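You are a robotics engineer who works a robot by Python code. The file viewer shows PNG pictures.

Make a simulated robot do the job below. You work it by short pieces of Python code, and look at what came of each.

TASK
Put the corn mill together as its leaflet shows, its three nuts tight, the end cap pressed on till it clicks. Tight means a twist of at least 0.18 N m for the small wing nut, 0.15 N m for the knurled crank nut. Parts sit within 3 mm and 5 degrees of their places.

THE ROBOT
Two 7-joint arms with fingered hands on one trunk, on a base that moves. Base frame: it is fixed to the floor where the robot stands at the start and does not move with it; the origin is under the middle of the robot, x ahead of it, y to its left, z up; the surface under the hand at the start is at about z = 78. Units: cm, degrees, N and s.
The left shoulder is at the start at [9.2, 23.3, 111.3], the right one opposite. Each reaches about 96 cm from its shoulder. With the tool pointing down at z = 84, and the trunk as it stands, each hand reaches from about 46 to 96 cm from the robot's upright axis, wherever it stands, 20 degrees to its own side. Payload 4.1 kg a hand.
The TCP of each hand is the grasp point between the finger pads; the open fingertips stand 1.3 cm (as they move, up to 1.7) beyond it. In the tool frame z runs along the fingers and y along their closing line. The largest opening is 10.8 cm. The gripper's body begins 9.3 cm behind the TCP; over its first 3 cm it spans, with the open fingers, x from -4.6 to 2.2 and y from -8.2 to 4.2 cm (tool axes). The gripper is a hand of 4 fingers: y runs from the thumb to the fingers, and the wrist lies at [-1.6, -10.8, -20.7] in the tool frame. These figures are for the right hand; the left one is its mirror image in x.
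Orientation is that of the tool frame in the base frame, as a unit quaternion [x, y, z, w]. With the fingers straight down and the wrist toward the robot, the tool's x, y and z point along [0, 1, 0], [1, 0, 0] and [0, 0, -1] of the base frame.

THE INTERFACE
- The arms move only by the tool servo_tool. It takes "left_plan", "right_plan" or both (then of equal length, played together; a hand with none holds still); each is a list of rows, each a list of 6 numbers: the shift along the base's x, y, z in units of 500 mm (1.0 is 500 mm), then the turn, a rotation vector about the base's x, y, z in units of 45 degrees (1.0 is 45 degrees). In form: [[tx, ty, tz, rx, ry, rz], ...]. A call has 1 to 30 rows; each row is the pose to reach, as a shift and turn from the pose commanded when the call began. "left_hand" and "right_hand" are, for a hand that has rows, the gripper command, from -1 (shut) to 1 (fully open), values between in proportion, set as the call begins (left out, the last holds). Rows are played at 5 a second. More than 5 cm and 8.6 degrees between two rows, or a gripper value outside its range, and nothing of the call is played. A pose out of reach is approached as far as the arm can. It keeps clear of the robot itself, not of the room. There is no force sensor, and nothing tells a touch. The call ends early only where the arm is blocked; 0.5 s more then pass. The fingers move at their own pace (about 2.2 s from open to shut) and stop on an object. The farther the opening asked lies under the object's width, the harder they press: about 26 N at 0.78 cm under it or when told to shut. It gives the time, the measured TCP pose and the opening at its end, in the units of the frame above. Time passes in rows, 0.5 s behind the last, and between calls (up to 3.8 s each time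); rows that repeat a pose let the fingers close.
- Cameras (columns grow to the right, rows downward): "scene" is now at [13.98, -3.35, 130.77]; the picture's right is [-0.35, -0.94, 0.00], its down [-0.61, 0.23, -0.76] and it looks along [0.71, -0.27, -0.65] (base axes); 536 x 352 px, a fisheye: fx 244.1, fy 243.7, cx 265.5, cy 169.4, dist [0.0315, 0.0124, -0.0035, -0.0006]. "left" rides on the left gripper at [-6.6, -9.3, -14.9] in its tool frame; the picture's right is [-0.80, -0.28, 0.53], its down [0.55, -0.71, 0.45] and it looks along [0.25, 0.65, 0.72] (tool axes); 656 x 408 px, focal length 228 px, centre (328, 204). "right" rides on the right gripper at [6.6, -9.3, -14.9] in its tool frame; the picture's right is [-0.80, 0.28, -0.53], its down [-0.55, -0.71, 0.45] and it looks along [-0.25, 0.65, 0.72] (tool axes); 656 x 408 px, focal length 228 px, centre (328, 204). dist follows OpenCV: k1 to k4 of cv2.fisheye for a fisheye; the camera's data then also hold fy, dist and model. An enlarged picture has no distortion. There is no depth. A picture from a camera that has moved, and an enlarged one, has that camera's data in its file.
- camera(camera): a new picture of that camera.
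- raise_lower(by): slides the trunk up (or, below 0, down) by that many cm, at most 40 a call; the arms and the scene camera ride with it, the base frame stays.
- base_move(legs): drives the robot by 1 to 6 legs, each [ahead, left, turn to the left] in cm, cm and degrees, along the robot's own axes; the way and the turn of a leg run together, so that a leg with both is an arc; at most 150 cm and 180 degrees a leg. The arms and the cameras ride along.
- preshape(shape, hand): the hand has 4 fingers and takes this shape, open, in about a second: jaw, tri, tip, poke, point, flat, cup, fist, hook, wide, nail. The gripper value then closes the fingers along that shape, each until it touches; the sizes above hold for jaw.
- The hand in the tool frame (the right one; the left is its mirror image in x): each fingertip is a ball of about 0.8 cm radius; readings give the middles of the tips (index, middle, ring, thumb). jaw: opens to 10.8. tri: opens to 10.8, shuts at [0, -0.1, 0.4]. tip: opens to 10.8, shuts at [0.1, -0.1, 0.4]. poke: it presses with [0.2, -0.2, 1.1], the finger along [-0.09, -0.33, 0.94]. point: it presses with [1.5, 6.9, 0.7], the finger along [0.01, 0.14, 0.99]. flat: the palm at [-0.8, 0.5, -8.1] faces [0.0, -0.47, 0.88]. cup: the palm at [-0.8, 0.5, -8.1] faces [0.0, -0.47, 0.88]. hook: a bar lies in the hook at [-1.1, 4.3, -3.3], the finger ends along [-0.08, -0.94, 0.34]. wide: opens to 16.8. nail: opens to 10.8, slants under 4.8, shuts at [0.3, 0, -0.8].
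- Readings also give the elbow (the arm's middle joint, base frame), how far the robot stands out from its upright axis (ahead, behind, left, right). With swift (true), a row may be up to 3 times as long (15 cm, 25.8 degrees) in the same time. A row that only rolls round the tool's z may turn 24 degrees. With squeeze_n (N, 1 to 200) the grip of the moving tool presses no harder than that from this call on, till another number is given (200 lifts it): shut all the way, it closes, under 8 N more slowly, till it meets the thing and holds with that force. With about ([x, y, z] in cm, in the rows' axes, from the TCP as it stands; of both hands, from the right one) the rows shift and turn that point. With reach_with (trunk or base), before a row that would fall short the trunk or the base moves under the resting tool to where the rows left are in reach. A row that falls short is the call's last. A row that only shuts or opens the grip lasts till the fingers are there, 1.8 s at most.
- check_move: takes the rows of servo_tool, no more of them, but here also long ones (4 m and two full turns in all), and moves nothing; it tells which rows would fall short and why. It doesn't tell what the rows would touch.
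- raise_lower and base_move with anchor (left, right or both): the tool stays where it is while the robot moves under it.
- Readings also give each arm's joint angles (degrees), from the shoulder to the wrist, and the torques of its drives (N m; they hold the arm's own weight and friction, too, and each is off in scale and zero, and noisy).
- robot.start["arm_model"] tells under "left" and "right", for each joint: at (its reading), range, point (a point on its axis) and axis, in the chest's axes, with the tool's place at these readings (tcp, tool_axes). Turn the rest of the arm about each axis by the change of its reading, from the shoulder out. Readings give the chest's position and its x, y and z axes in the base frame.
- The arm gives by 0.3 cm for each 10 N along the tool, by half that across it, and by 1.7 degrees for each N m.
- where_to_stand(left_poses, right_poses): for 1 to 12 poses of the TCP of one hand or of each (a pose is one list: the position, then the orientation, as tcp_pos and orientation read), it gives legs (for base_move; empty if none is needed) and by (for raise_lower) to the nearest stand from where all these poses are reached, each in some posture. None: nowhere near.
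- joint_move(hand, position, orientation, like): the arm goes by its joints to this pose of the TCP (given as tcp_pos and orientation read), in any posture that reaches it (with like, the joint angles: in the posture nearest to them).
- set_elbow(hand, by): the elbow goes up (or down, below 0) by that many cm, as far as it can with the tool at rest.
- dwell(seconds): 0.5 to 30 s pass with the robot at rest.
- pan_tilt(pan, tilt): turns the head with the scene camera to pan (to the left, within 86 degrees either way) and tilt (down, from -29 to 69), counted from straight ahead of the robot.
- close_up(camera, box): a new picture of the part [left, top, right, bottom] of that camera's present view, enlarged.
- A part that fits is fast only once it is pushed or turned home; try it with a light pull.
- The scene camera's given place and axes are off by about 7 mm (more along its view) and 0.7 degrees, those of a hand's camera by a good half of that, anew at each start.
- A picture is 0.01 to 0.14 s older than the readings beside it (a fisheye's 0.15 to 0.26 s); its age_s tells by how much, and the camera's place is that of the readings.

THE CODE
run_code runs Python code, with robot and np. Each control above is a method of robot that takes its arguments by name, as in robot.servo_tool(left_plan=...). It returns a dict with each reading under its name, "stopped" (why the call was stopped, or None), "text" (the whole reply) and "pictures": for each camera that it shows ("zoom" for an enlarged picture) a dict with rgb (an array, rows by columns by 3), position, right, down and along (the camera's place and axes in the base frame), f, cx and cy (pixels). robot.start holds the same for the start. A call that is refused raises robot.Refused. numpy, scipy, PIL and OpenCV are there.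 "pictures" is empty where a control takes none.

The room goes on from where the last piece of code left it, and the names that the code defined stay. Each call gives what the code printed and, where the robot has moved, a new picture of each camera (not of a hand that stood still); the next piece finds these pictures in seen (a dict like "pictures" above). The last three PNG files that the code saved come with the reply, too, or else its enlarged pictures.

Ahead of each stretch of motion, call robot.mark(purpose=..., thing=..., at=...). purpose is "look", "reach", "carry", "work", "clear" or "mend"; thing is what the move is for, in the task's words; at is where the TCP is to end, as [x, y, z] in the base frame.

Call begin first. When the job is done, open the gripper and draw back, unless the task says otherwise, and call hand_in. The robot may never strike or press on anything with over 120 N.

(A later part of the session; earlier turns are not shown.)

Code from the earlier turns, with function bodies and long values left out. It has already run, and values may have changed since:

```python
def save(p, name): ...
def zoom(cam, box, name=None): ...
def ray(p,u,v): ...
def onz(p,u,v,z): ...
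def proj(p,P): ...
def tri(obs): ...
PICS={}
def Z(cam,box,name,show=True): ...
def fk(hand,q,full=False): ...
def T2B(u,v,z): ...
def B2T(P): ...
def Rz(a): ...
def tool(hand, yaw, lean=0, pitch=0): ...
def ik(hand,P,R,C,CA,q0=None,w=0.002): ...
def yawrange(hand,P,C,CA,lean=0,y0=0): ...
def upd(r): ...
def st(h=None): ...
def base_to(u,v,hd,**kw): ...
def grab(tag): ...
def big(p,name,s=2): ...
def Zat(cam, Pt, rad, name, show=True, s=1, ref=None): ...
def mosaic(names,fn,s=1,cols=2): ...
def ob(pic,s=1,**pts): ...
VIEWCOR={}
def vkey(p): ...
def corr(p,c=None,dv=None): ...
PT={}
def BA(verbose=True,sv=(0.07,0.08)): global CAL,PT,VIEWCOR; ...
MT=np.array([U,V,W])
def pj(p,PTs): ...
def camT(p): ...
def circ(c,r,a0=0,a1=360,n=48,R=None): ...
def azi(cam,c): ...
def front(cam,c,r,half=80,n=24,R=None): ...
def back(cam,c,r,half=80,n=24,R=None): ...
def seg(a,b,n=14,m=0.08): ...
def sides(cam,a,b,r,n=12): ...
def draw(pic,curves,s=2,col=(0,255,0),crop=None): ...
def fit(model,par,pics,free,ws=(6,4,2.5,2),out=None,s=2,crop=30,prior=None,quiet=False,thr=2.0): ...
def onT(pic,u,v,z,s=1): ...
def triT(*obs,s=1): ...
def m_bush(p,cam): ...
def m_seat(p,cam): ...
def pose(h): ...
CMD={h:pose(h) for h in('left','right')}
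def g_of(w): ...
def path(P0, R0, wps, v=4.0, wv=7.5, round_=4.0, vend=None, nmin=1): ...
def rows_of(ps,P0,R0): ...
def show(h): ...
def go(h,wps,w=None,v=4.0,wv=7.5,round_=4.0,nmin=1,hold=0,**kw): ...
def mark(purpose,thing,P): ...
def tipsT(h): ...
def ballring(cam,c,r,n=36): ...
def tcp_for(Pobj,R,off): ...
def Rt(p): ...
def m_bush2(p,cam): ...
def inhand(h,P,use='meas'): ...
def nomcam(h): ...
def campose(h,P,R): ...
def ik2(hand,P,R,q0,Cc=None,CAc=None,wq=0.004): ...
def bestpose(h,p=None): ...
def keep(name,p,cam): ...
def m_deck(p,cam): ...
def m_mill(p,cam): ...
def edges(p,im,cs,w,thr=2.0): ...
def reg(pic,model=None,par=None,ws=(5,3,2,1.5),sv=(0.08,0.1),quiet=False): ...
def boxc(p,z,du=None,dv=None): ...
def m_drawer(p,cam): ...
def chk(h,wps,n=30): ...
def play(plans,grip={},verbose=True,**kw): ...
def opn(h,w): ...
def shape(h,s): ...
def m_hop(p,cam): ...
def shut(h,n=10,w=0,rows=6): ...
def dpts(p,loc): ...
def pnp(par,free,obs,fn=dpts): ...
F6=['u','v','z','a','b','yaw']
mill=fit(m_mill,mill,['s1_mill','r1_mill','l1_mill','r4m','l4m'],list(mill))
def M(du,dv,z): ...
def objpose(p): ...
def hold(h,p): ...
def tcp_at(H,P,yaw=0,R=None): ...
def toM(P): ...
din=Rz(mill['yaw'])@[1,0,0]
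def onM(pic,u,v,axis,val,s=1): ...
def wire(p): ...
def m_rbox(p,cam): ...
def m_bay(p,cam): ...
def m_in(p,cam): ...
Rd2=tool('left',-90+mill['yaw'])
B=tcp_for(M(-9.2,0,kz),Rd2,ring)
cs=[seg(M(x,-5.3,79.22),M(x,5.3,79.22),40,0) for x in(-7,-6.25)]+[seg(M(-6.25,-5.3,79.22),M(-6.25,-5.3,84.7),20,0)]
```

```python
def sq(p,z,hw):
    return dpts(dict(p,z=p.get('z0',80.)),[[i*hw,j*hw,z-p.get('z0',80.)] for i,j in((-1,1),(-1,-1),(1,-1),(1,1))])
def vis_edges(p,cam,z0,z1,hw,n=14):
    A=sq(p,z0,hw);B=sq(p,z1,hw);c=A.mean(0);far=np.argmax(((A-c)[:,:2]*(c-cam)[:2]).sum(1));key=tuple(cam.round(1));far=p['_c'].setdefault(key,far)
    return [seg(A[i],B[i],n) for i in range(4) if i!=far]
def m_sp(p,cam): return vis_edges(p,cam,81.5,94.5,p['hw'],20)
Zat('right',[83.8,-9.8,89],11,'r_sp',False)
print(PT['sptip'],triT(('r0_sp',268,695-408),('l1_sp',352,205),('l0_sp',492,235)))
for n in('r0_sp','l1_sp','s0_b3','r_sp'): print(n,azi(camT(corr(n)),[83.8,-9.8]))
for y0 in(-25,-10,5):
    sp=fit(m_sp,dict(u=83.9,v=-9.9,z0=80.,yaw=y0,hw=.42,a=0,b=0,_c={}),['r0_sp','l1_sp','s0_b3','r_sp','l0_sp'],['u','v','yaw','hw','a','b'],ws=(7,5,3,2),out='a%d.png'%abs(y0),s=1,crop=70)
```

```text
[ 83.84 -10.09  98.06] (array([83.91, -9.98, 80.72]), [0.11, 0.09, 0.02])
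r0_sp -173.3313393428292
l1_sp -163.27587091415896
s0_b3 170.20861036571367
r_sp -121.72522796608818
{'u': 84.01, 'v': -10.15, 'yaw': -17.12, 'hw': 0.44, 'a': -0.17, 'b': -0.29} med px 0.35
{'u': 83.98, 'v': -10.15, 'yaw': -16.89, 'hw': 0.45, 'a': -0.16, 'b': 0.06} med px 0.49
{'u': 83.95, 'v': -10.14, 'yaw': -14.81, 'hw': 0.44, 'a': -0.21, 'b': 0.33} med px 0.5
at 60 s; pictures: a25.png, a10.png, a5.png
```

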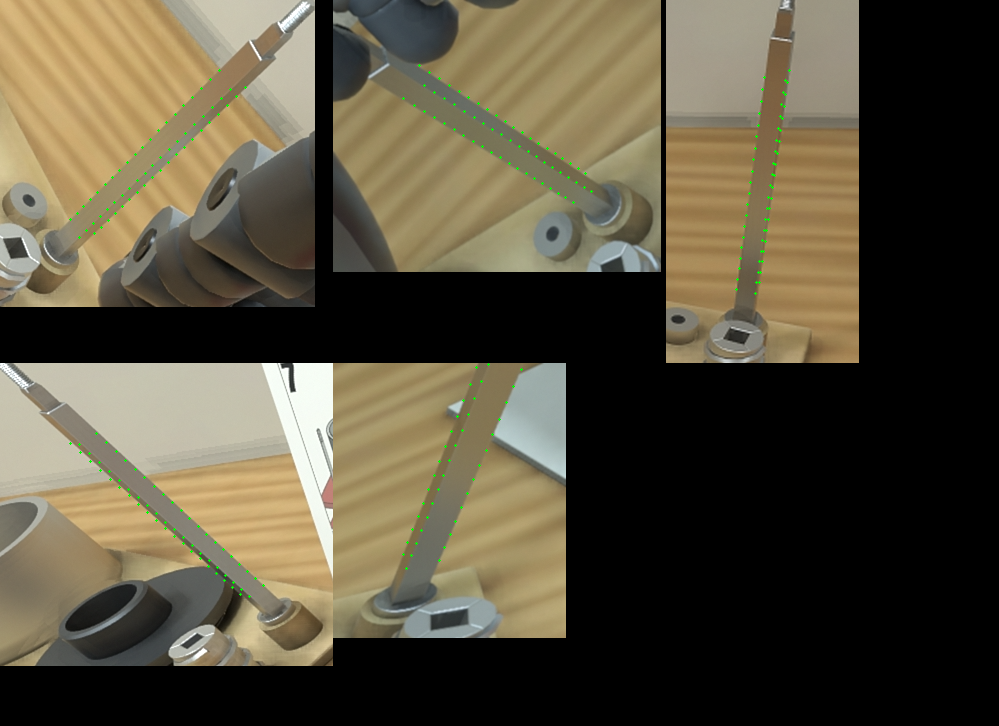

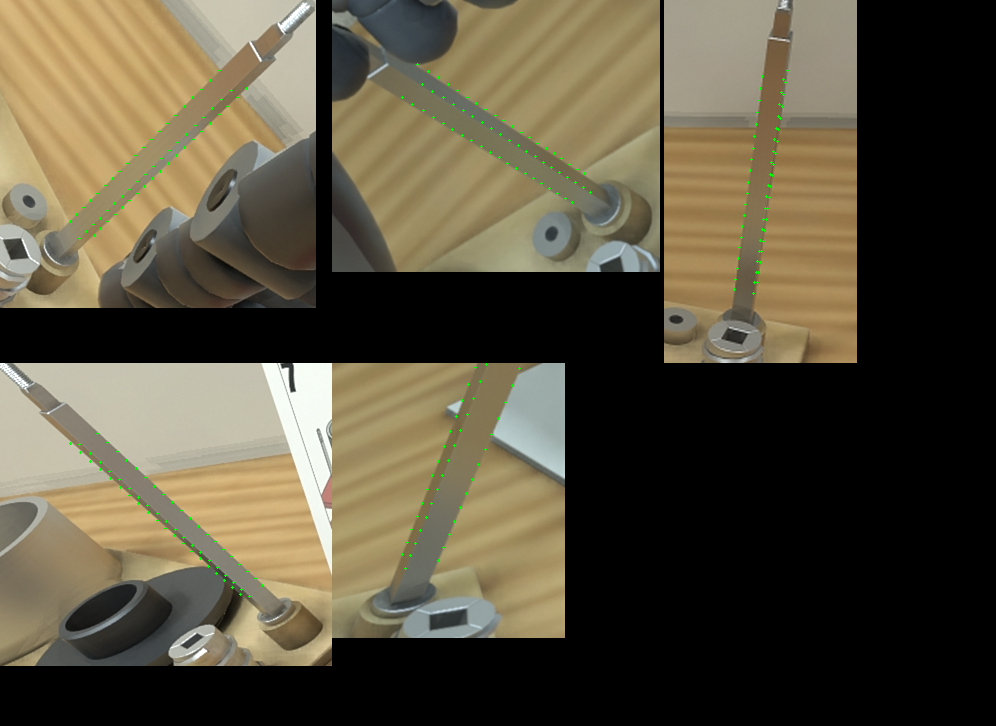

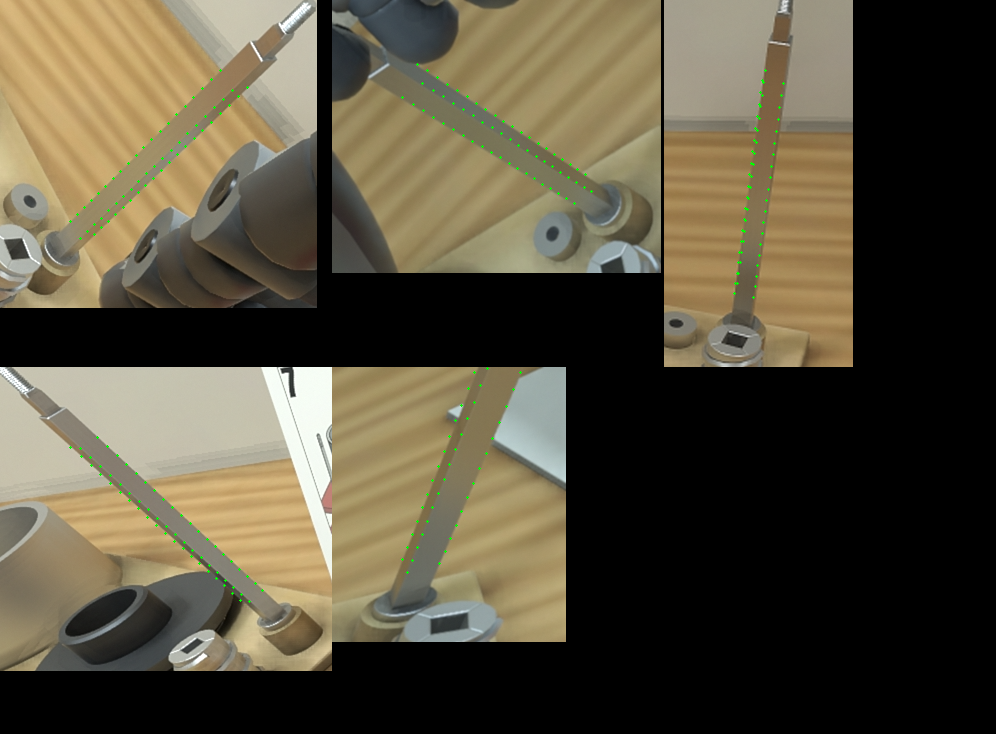

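```python
sp=dict(u=83.95,v=-10.12,yaw=-17.)
Rs=tool('left',-17);Ps=np.array([83.95,-10.12,93.3])
P0=CMD['left'][0]
w=[(P0+[-3,0,2],None),([52,-33,100],tool('left',-70)),([70,-16,104],tool('left',-30))]
chk('left',w+[(Ps+[0,0,8],Rs),(Ps,Rs)])
mark('clear','drawer',w[-1][0])
go('left',w,w=10.8)
mark('reach','spindle',Ps)
shape('left','tip')
go('left',[(Ps+[0,0,8],Rs)],w=3.6)
Zat('left',[83.95,-10.12,95],6,'l18',False);Zat('right',[83.95,-10.12,98],8,'r18',False);Zat('scene',[83.95,-10.12,96],8,'s18',False);mosaic(['l18','r18','s18'],'a.png');print(tipsT('left'))
```

```text
9 rows: every row is in reach
left t 63.5 T [ 69.97 -16.03 104.19] err [-0.03 -0.03  0.19] [-0.07  0.09  0.14] w 10.77 tips [[-0.81, 6.02, 0.43], [0.93, 6.26, 0.5], [2.78, 6.24, -0.02], [0.63, -6.05, 0.19]] q [86.0, 55.5, -61.4, 122.5, 68.0, -83.9, 71.1]
left t 64.4 T [ 69.95 -16.06 104.2 ] err [-0.05 -0.06  0.2 ] [0.   0.   0.14] w 9.92 tips [[-0.01, 6.08, 0.29], [0.98, -0.32, -4.55], [2.69, -0.82, -5.72], [0.63, -6.05, 0.19]] q [86.0, 55.5, -61.4, 122.6, 67.9, -83.9, 71.2]
left t 66.1 T [ 84.05 -10.02 101.45] err [0.1  0.1  0.15] [-0.17  0.16 -0.16] w 3.75 tips [[-0.06, 2.45, 0.44], [1.0, -0.38, -5.13], [2.6, -0.81, -6.0], [0.29, -2.66, 0.24]] q [82.9, 55.7, -64.5, 102.3, 63.9, -78.8, 63.6]
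[[ 86.37 -10.8  101.01]
 [ 84.    -8.94 106.58]
 [ 84.06  -7.28 107.44]
 [ 81.6   -8.96 101.21]]
at 66 s; pictures: scene, left, a.png
```

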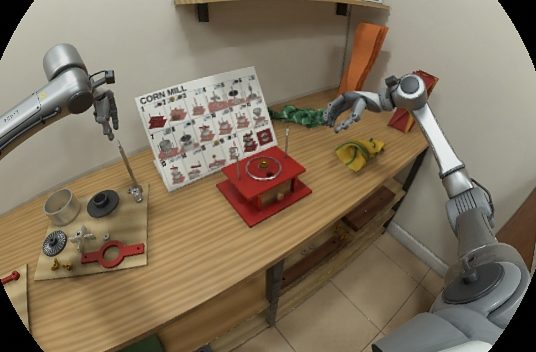

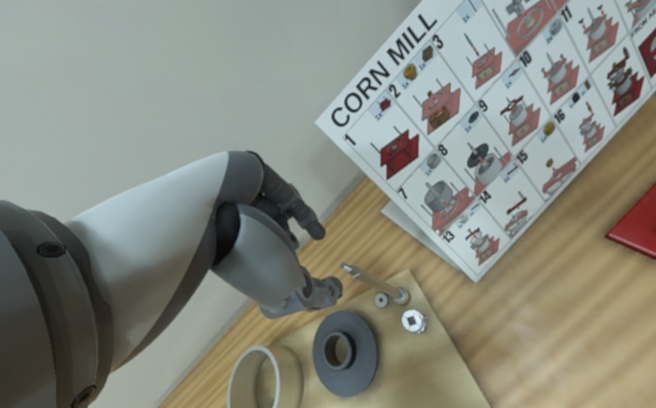

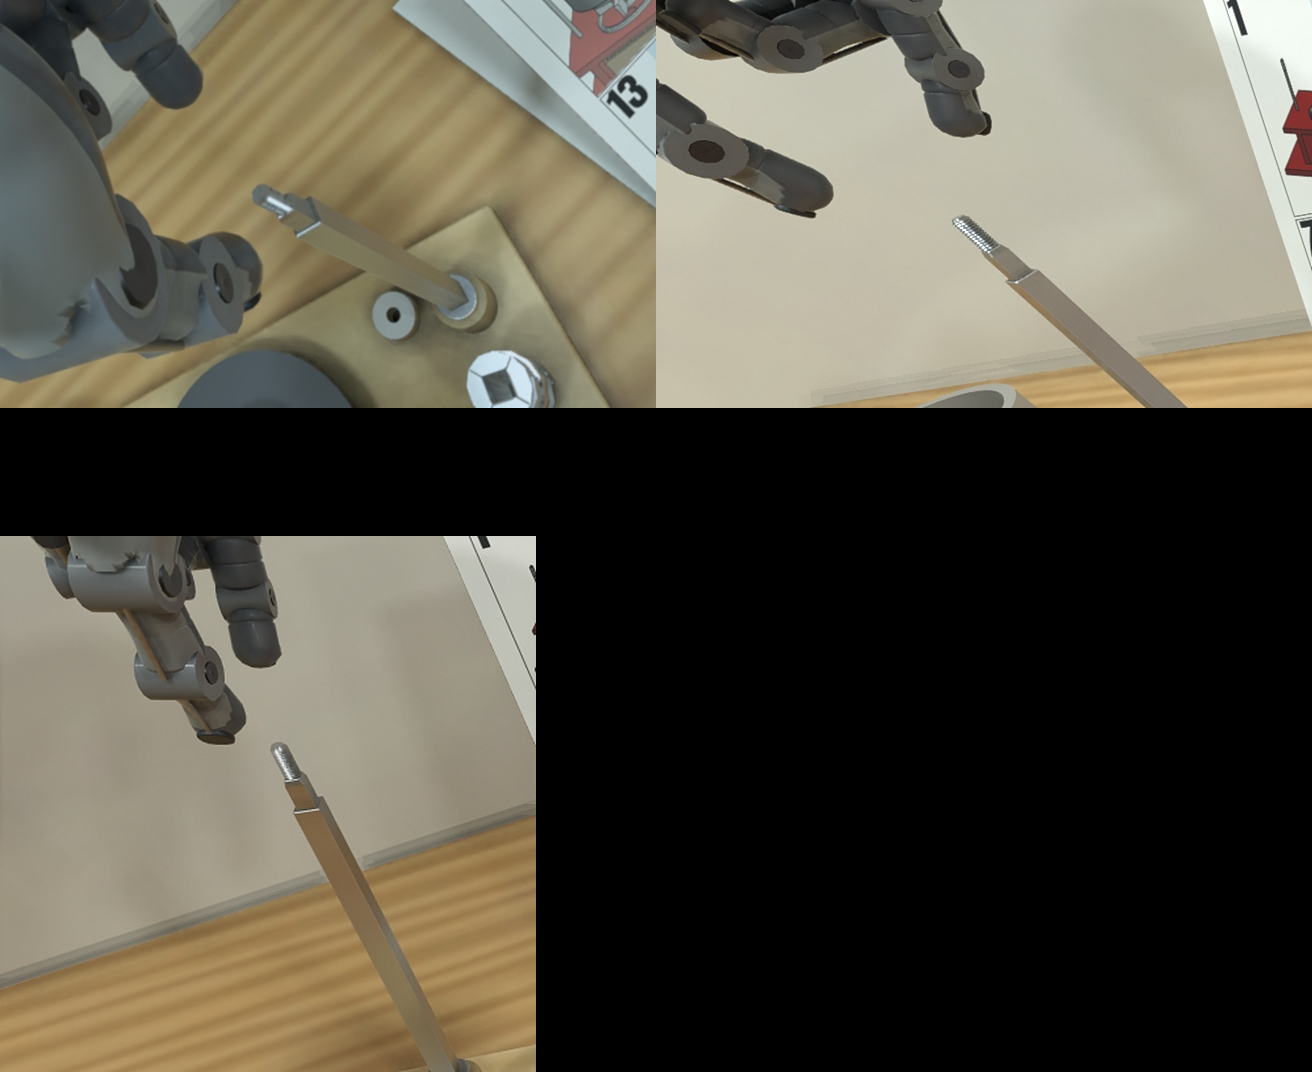

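```python
Zat('right',[83.95,-10.12,102],9,'r18b',False);Z('left',[215,260,445,408],'l18b',False);big(PICS['r18b'],'a.png');big(PICS['l18b'],'b.png')
print('tip',triT(('l18',260,191),('r18',957-656,218),('s18',278,744-536)))
print('shoulder',triT(('l18',320,224),('r18',1024-656,280),('s18',318,810-536)))
print('small sq top',triT(('r18',997-656,250),('s18',296,779-536)))
X,e=triT(('r18',790-656,47),('l18',90,101));print('middle joint',X,e,inhand('left',X))
```

```text
tip (array([ 83.88, -10.3 ,  98.06]), [0.11, 0.11, 0.08])
shoulder (array([ 83.56, -10.49,  95.19]), [0.1, 0.04, 0.08])
small sq top (array([ 83.85, -10.37,  96.49]), [0.01, 0.01])
middle joint [ 84.48 -10.04 104.63] [0.03, 0.03] [ 0.1   0.41 -3.18]
at 66 s; pictures: a.png, b.png
```

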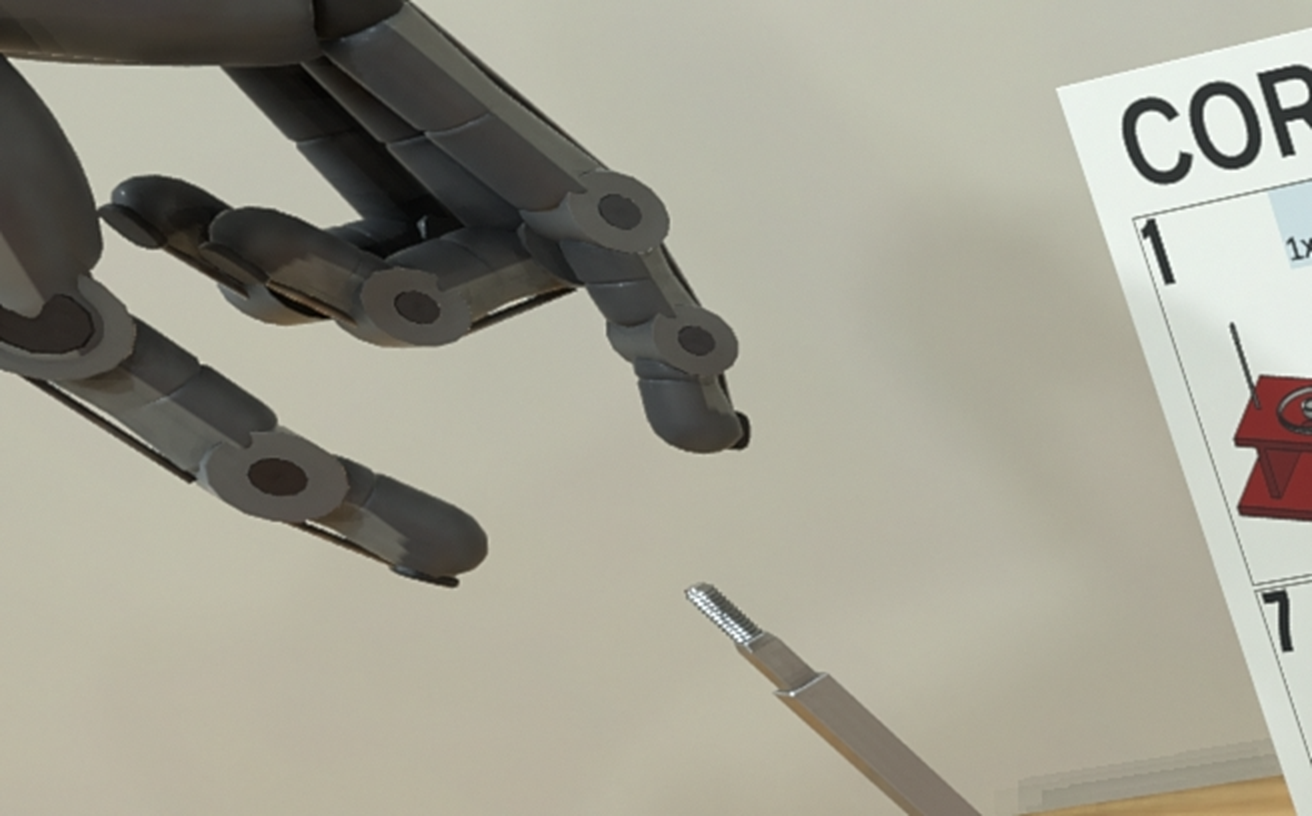

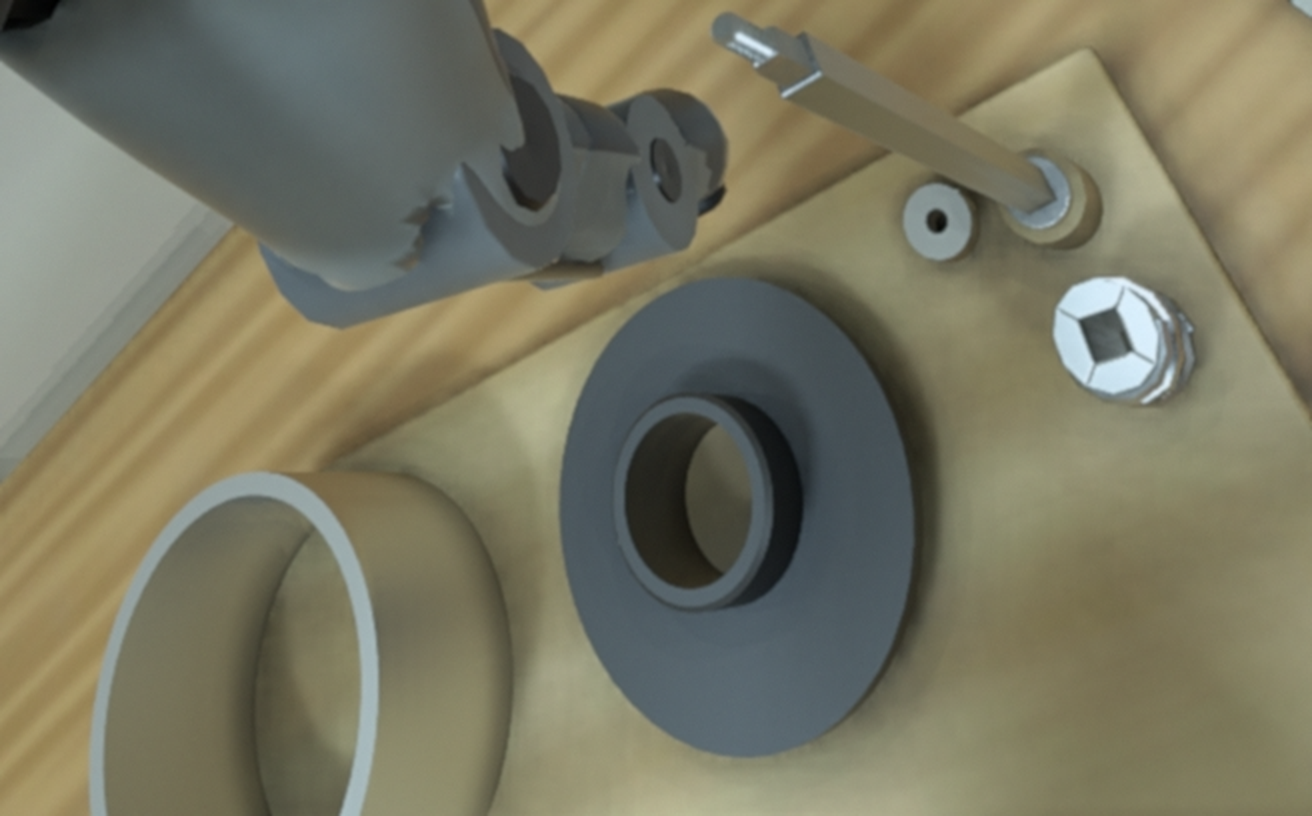

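```python
ob('l18b',2,sp2=(936,221),auger=(1105,336),sptip=(727,26));ob('r18',1,sptip=(301,218));ob('s18',1,sptip=(278,208))
BA(False);print({k:PT[k] for k in('sptip','seat','auger','sweep','lburr','sp2')})
mill=fit(m_mill,mill,['s1_mill','r1_mill','l1_mill','r4m','l4m'],list(mill))
sp=fit(m_sp,dict(u=83.9,v=-10.2,z0=80.,yaw=-17,hw=.45,a=0,b=0,_c={}),['r0_sp','l1_sp','s0_b3','l18b','r18b','s18'],['u','v','yaw','hw','a','b'],ws=(5,3,2))
GP=np.array([0.07,-0.1,0.35])
Rs=tool('left',sp['yaw'],20);Pg=tcp_for(dpts(dict(sp,z=80),[[0,0,13]])[0],Rs,GP);print(Pg)
mark('reach','spindle',Pg)
go('left',[(Pg+[0,0,5.5],Rs),(Pg,Rs)],v=2.2,wv=7,round_=1.5)
print(tipsT('left'))
Zat('left',[83.9,-10.2,94],4,'l19',False);Zat('right',[83.9,-10.2,95],7,'r19',False);Zat('scene',[83.9,-10.2,95],7,'s19',False);mosaic(['l19','r19','s19'],'a.png')
```

```text
rms px 0.68 worst [('l0a', 'drFL', array([-0.8,  3.6])), ('l0a', 'drFR', array([-0.7, -3.2])), ('s0_mill', 'dBL', array([ 2.4, -1.2])), ('s0_mill', 'lfN', array([-0.9,  2.3]))]
scene [-0.01  0.15  1.04 -0.29 -0.43 -0.68] +- [0.11 0.16 0.12 0.11 0.09 0.09]
left [ 0.55 -0.4  -0.29  0.18  0.26  0.2 ] +- [0.1  0.11 0.13 0.11 0.11 0.08]
right [ 0.1  -0.23  0.44  0.02  0.32  0.19] +- [0.12 0.12 0.13 0.11 0.1  0.08]
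{'sptip': array([ 83.88, -10.16,  98.  ]), 'seat': array([ 63.62, -43.51,  87.3 ]), 'auger': array([80.04, -9.28, 82.53]), 'sweep': array([73.91, 10.42, 81.78]), 'lburr': array([77.47, 20.51, 80.52]), 'sp2': array([85.69, -7.33, 79.32])}
{'u': 63.63, 'v': -43.55, 'z': 87.21, 'z2': 86.85, 'zd': 86.22, 'R': 1.52, 'r': 0.98, 'r2': 4.48, 'yaw': 0.92, 'a_': 9.5, 'b_': 6.99, 'sd': 7.81, 'sr': 0.27} med px 0.27
{'u': 83.69, 'v': -10.18, 'yaw': -16.15, 'hw': 0.45, 'a': -0.21, 'b': 0.85} med px 0.45
[ 84.   -10.11  93.35]
left t 68.2 T [ 84.11 -10.04  93.53] err [0.11 0.07 0.18] [ 0.13 -0.17  0.07] w 3.63 tips [[-0.07, 2.45, 0.35], [0.93, -0.44, -5.01], [2.69, -0.82, -6.0], [0.22, -2.64, 0.26]] q [67.1, 58.8, -58.9, 104.3, 61.7, -59.6, 69.1]
[[ 86.42 -10.9   93.23]
 [ 84.39  -7.44  97.93]
 [ 84.58  -5.42  98.26]
 [ 81.61  -9.2   93.21]]
at 68 s; pictures: scene, left, a.png
```

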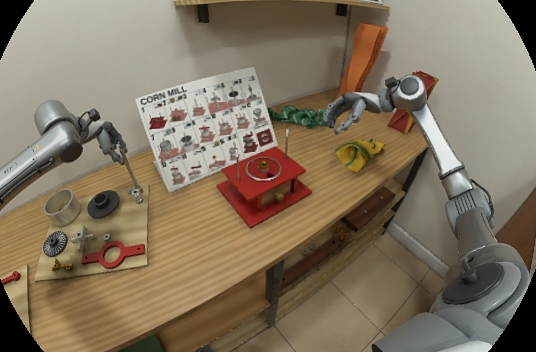

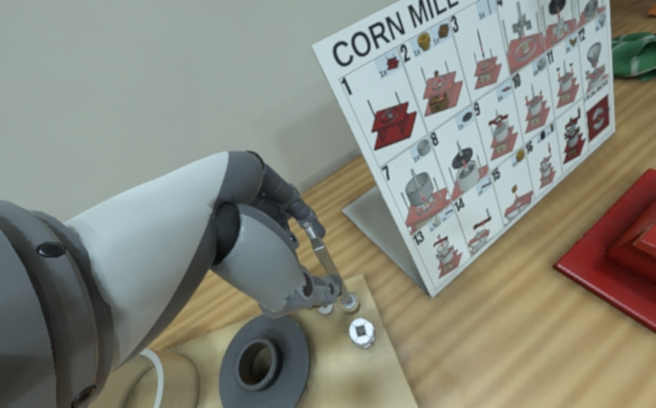

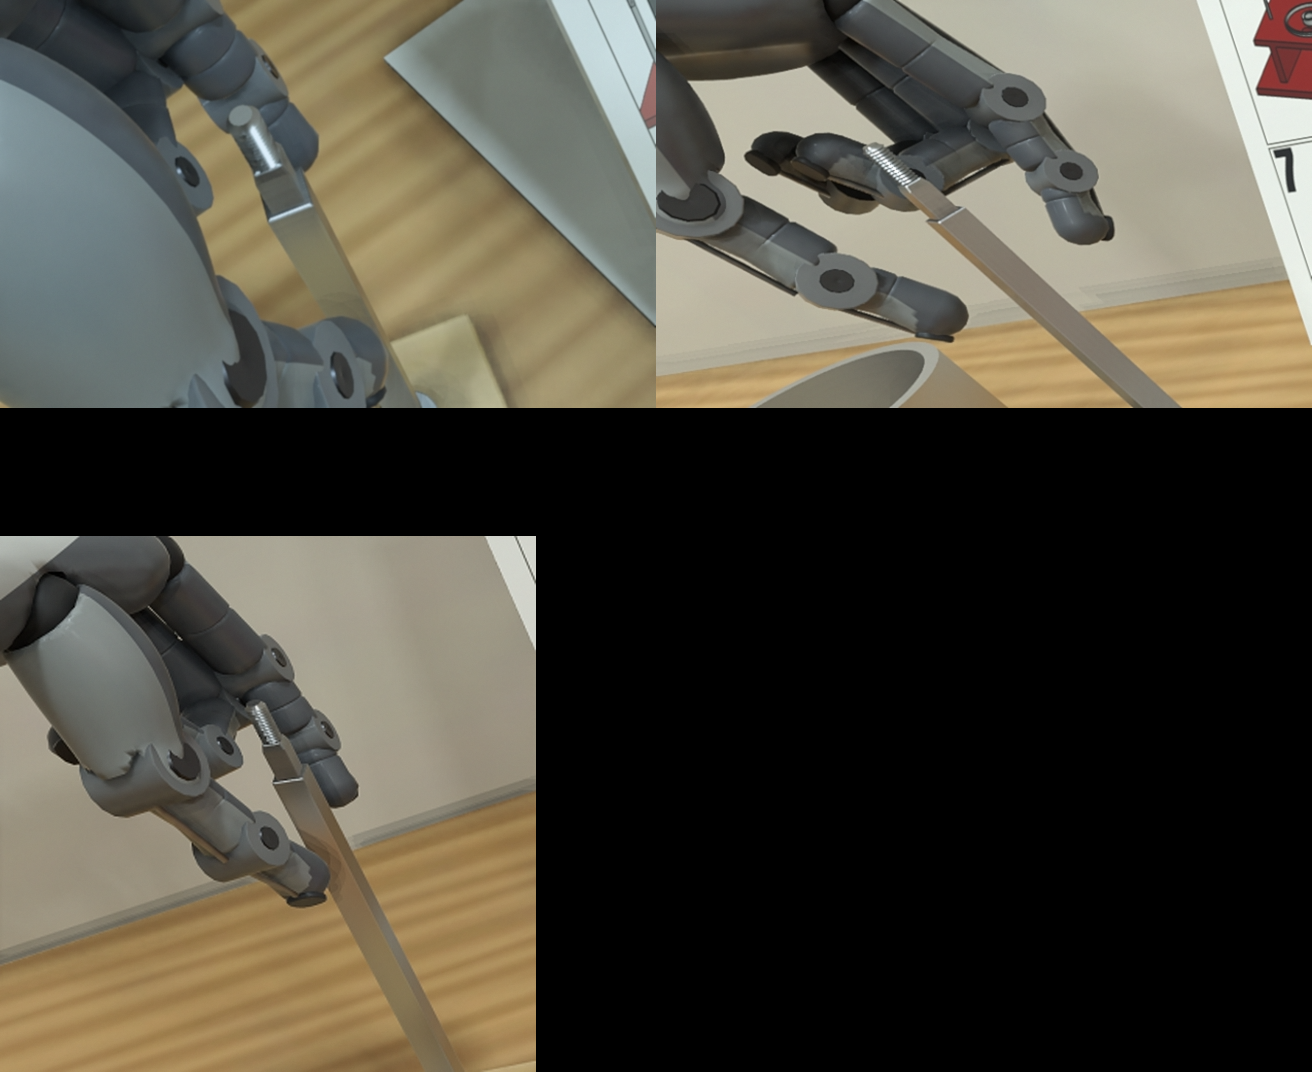

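```python
X,e=triT(('l19',240,118),('r19',872-656,149),('s19',257,706-536));print(X,e)
P,R=PICS['l19']['tool'];print('best tool',P,'cmd',CMD['left'][0],'meas',pose('left')[0])
print('shaft at tips, tool frame',R.T@((np.array([X[0],X[1],93.1])-P)@MT))
tp=tipsT('left')-pose('left')[0]+P
mosaic([draw(n,[ballring(camT(corr(n)),t,0.8) for t in tp[[0,3]]],2,crop=100) for n in('l19','r19','s19')],'a.png',cols=3)
```

```text
[ 83.85 -10.26  97.9 ] [0.09, 0.06, 0.09]
best tool [ 84.03 -10.07  93.46] cmd [ 84.   -10.11  93.35] meas [ 84.11 -10.04  93.53]
shaft at tips, tool frame [-0.09 -0.11  0.42]
at 68 s; pictures: a.png
```

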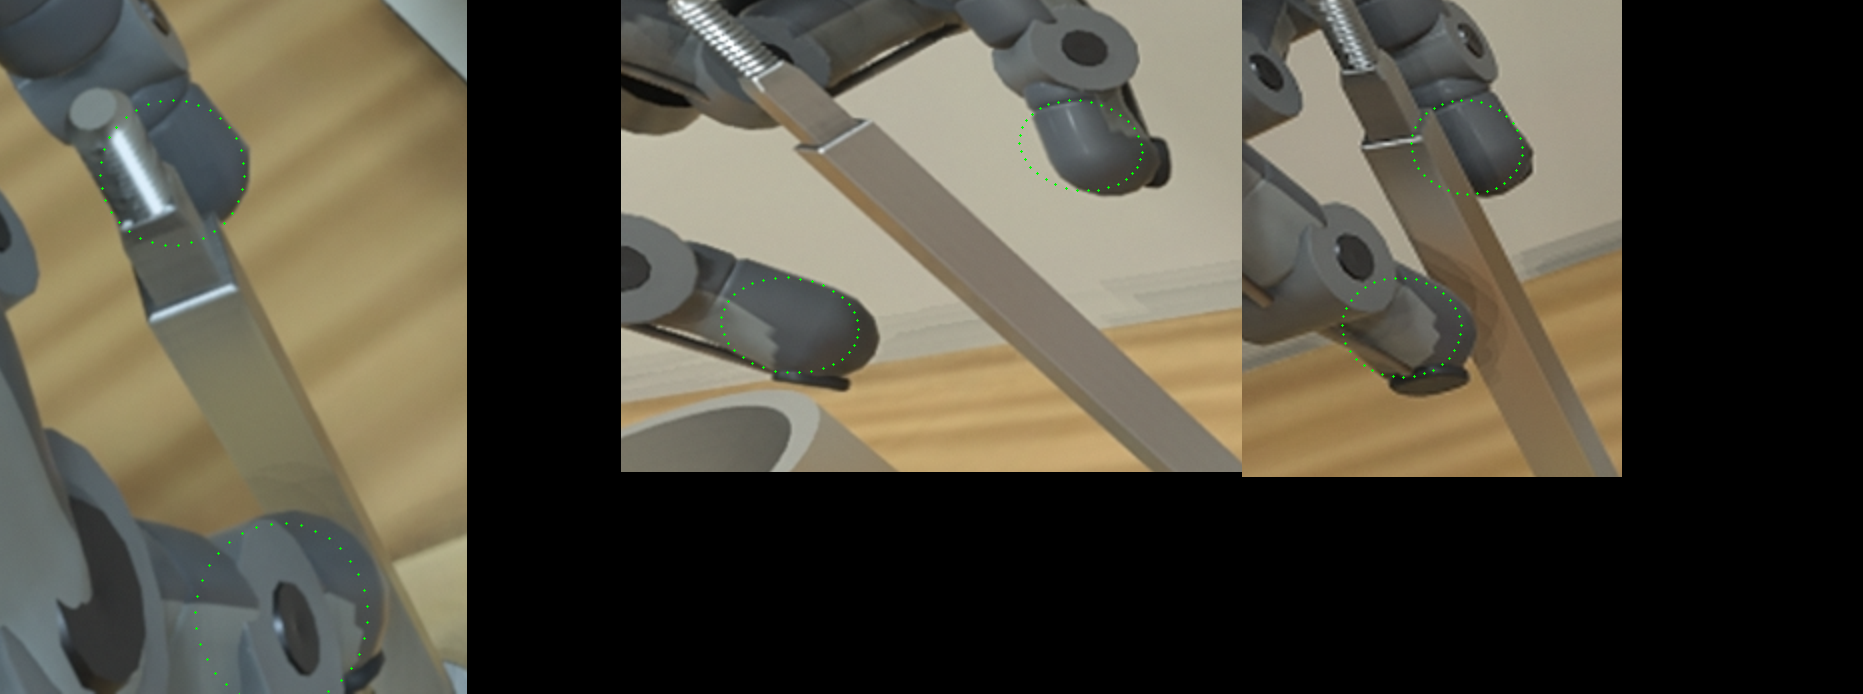

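```python
shut('left',16,rows=6)
Rs2=tool('left',mill['yaw'],20)
mark('carry','spindle',M(0,0,101))
go('left',[(Pg+[0,0,4],None)],v=1.5)
Zat('left',[83.9,-10.2,92],9,'l20',False);Zat('right',[83.9,-10.2,91],11,'r20',False);Zat('scene',[83.9,-10.2,91],11,'s20',False);mosaic(['l20','r20','s20'],'a.png')
```

```text
left t 71.1 T [ 84.12 -10.04  93.49] err [0.12 0.07 0.14] [ 0.13 -0.17  0.07] w 0.16 tips [[-0.1, 0.55, 0.5], [1.03, -0.29, -6.32], [2.76, -0.48, -7.18], [-0.07, -1.3, 0.37]] q [67.1, 58.8, -59.0, 104.3, 61.6, -59.6, 69.1]
left t 72.6 T [ 84.13 -10.19  97.46] err [ 0.13 -0.07  0.11] [ 0.13 -0.17  0.07] w 0.16 tips [[-0.1, 0.55, 0.5], [1.03, -0.29, -6.32], [2.76, -0.48, -7.18], [-0.07, -1.3, 0.37]] q [70.5, 59.6, -57.2, 104.1, 65.7, -62.7, 67.9]
at 73 s; pictures: scene, left, a.png
```

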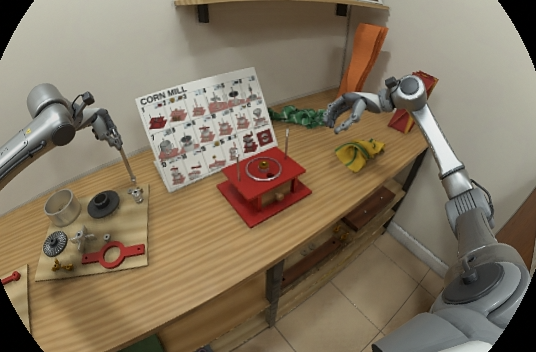

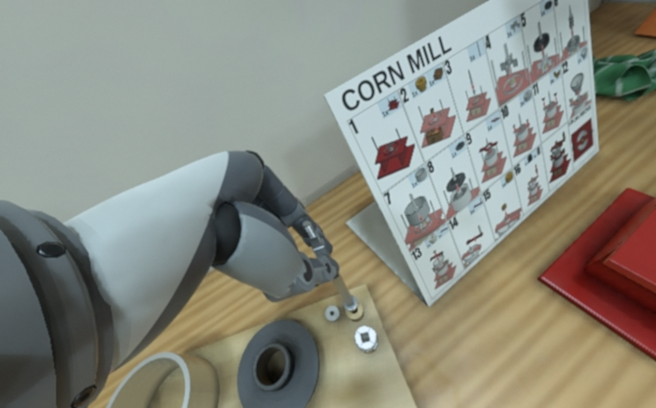

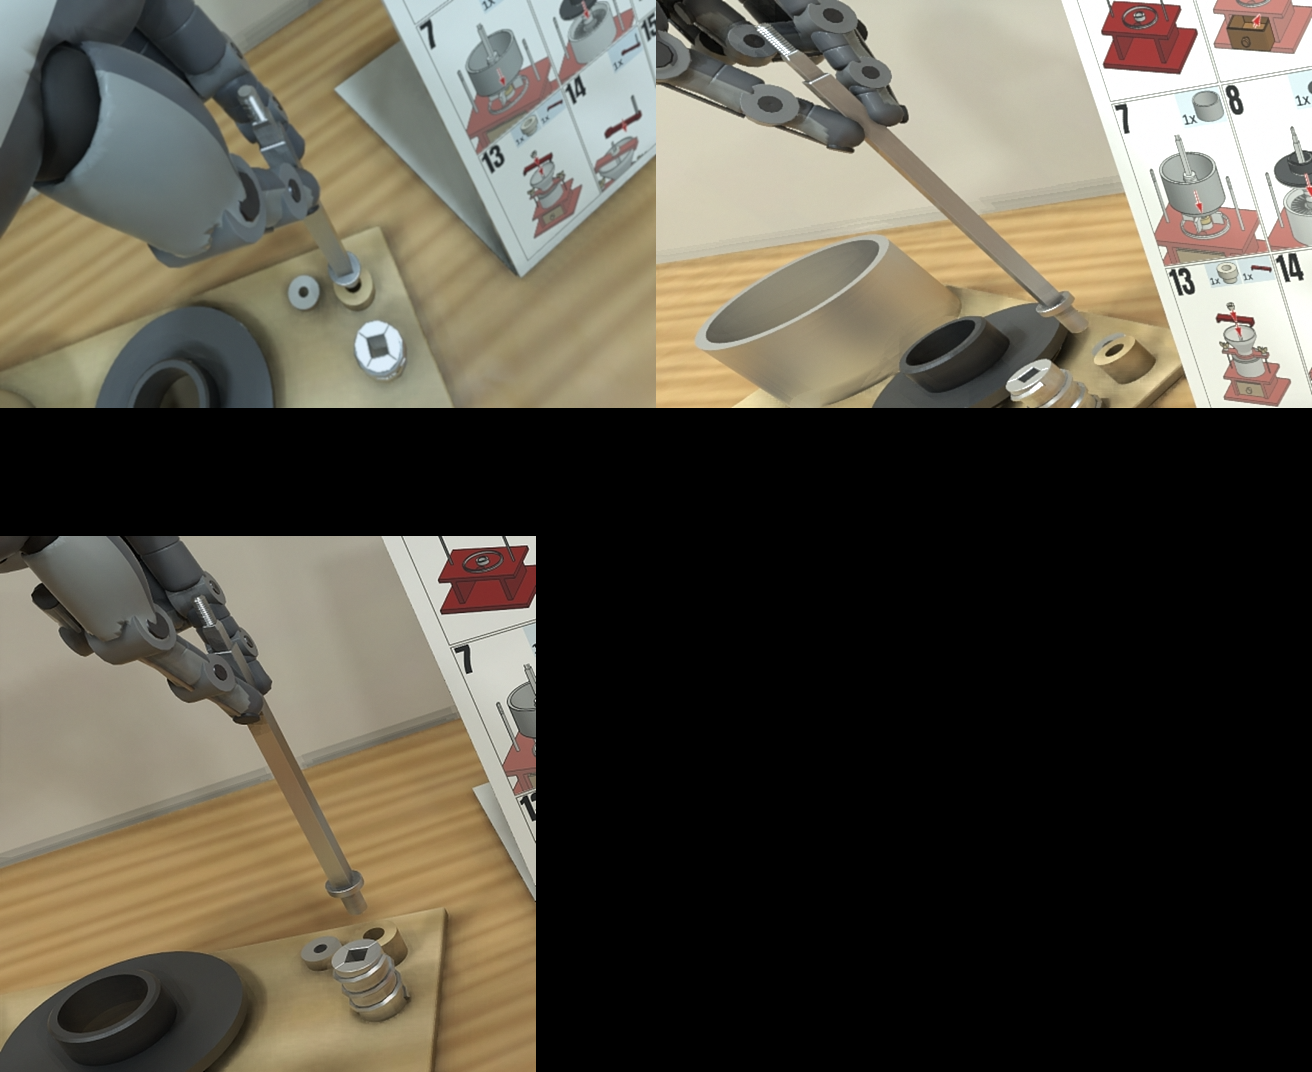

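```python
def m_spin(p,cam):
    hw=.45;A=dpts(p,[[i*hw,j*hw,p.get('lo',.6)] for i,j in((-1,1),(-1,-1),(1,-1),(1,1))]);B=dpts(p,[[i*hw,j*hw,p.get('hi',10.5)] for i,j in((-1,1),(-1,-1),(1,-1),(1,1))])
    c=A.mean(0);far=p['_c'].setdefault(tuple(cam.round(1)),np.argmax(((A-c)[:,:2]*(c-cam)[:2]).sum(1)))
    o=[seg(A[i],B[i],18) for i in range(4) if i!=far]
    if p.get('collar',1): o+=[front(cam,dpts(p,[[0,0,0]])[0],p.get('Rc',.85),110,R=Rt(p)),front(cam,dpts(p,[[0,0,-p.get('hc',.3)]])[0],p.get('Rc',.85),80,R=Rt(p))]
    o+=sides(cam,dpts(p,[[0,0,15.9]])[0],dpts(p,[[0,0,17.1]])[0],.28,8)
    return o
tip,e=triT(('l20',247,93),('r20',761-656,28),('s20',200,600-536));col,e2=triT(('l20',344,268),('r20',1055-656,304),('s20',345,883-536));pin,e3=triT(('r20',1080-656,327),('s20',358,909-536))
print(tip,e,col,e2,pin,e3,np.linalg.norm(tip-col),np.linalg.norm(pin-col))
def ab(n): n=n/np.linalg.norm(n);return dict(a=float(-np.degrees(np.arcsin(n[1]))),b=float(np.degrees(np.arctan2(n[0],n[2]))))
s1=fit(m_spin,dict(u=col[0],v=col[1],z=col[2],yaw=-16,Rc=.85,hc=.3,_c={},**ab(tip-col)),['r20','s20','l20'],F6+['Rc','hc'],ws=(4,3,2),out='a.png',s=1)
Hs=hold('left',s1);print(Hs[0])
Pa,Ra=tcp_at(Hs,M(0,0,88.1+.3+1.3+.6),mill['yaw']);print(Pa)
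w=[(Pg+[-1,0,9],None),([73,-17,105.5],tool('left',-10,20)),([68.5,-39,105.5],Ra),(Pa+[0,0,1.8],Ra),(Pa,Ra)];chk('left',w)
```

```text
[ 83.87 -10.26 101.89] [0.09, 0.06, 0.11] [ 83.52 -10.21  84.66] [0.06, 0.05, 0.03] [ 83.43 -10.2   82.78] [0.02, 0.02] 17.23078895276865 1.8854151938888049
{'u': 83.5, 'v': -10.19, 'z': 84.86, 'a': 0.27, 'b': 1.43, 'yaw': -19.52, 'Rc': 0.88, 'hc': 0.42} med px 0.27
[ 4.07 -0.46 11.82]
[ 63.76 -43.35 102.8 ]
8 rows: every row is in reach
at 73 s; pictures: scene, a.png
```

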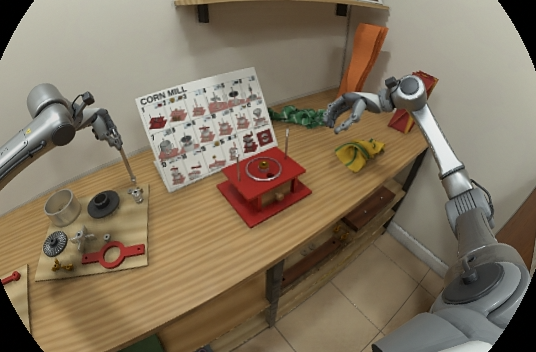

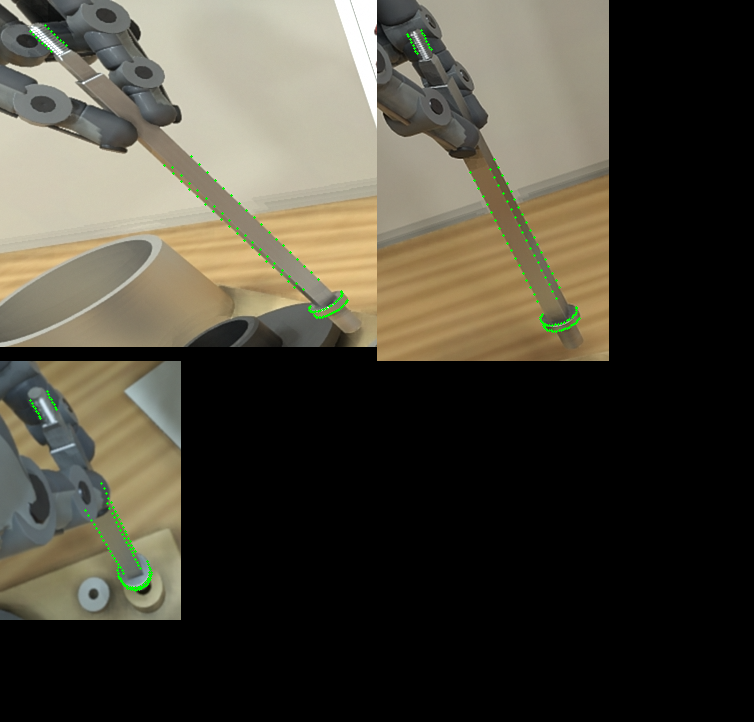

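```python
Pa,Ra=tcp_at(Hs,M(0,0,90.9),mill['yaw'])
w=[(Pg+[-1,0,9],None),([73,-17,106],tool('left',-10,20)),([68.5,-39,106],Ra),(Pa+[0,0,2.2],Ra),(Pa,Ra)]
mark('carry','spindle',Pa)
go('left',w,v=3.0,round_=2.5)
def look(tag,c,rad,cams=('right','left','scene'),regm=None,out='a.png',rr=13,cr=None):
    names=[]
    for cam in cams:
        k=cam[0]+tag;Zat(cam,M(0,0,87) if cr is None else cr,rr,k+'m',False);Zat(cam,c,rad,k,False)
        if regm is not False: reg(k+'m',regm,quiet=True);print(k,VIEWCOR[vkey(PICS[k])],end=' ')
        names.append(k)
    print()
    if out: mosaic(names,out)
    return names
n=look('21',M(0,0,90),3.2);Zat('right',M(0,0,99),10,'r21b',False);Zat('left',M(0,0,101),7,'l21b',False);mosaic(['r21b','l21b'],'b.png')
```

```text
left t 76.9 T [ 63.8  -43.33 103.47] err [0.04 0.02 0.07] [ 0.13  0.08 -0.14] w 0.16 tips [[-0.1, 0.55, 0.5], [1.03, -0.29, -6.32], [2.76, -0.48, -7.18], [-0.07, -1.3, 0.37]] q [96.6, 16.2, -68.7, 97.0, 53.6, -96.1, 122.2]
r21 [ 0.11  0.02 -0.01  0.03  0.02 -0.01] l21 [ 0.08  0.07 -0.08 -0.02 -0.   -0.05] s21 [-0.2   0.02 -0.01 -0.01  0.05  0.02]
at 77 s; pictures: scene, left, a.png, b.png
```

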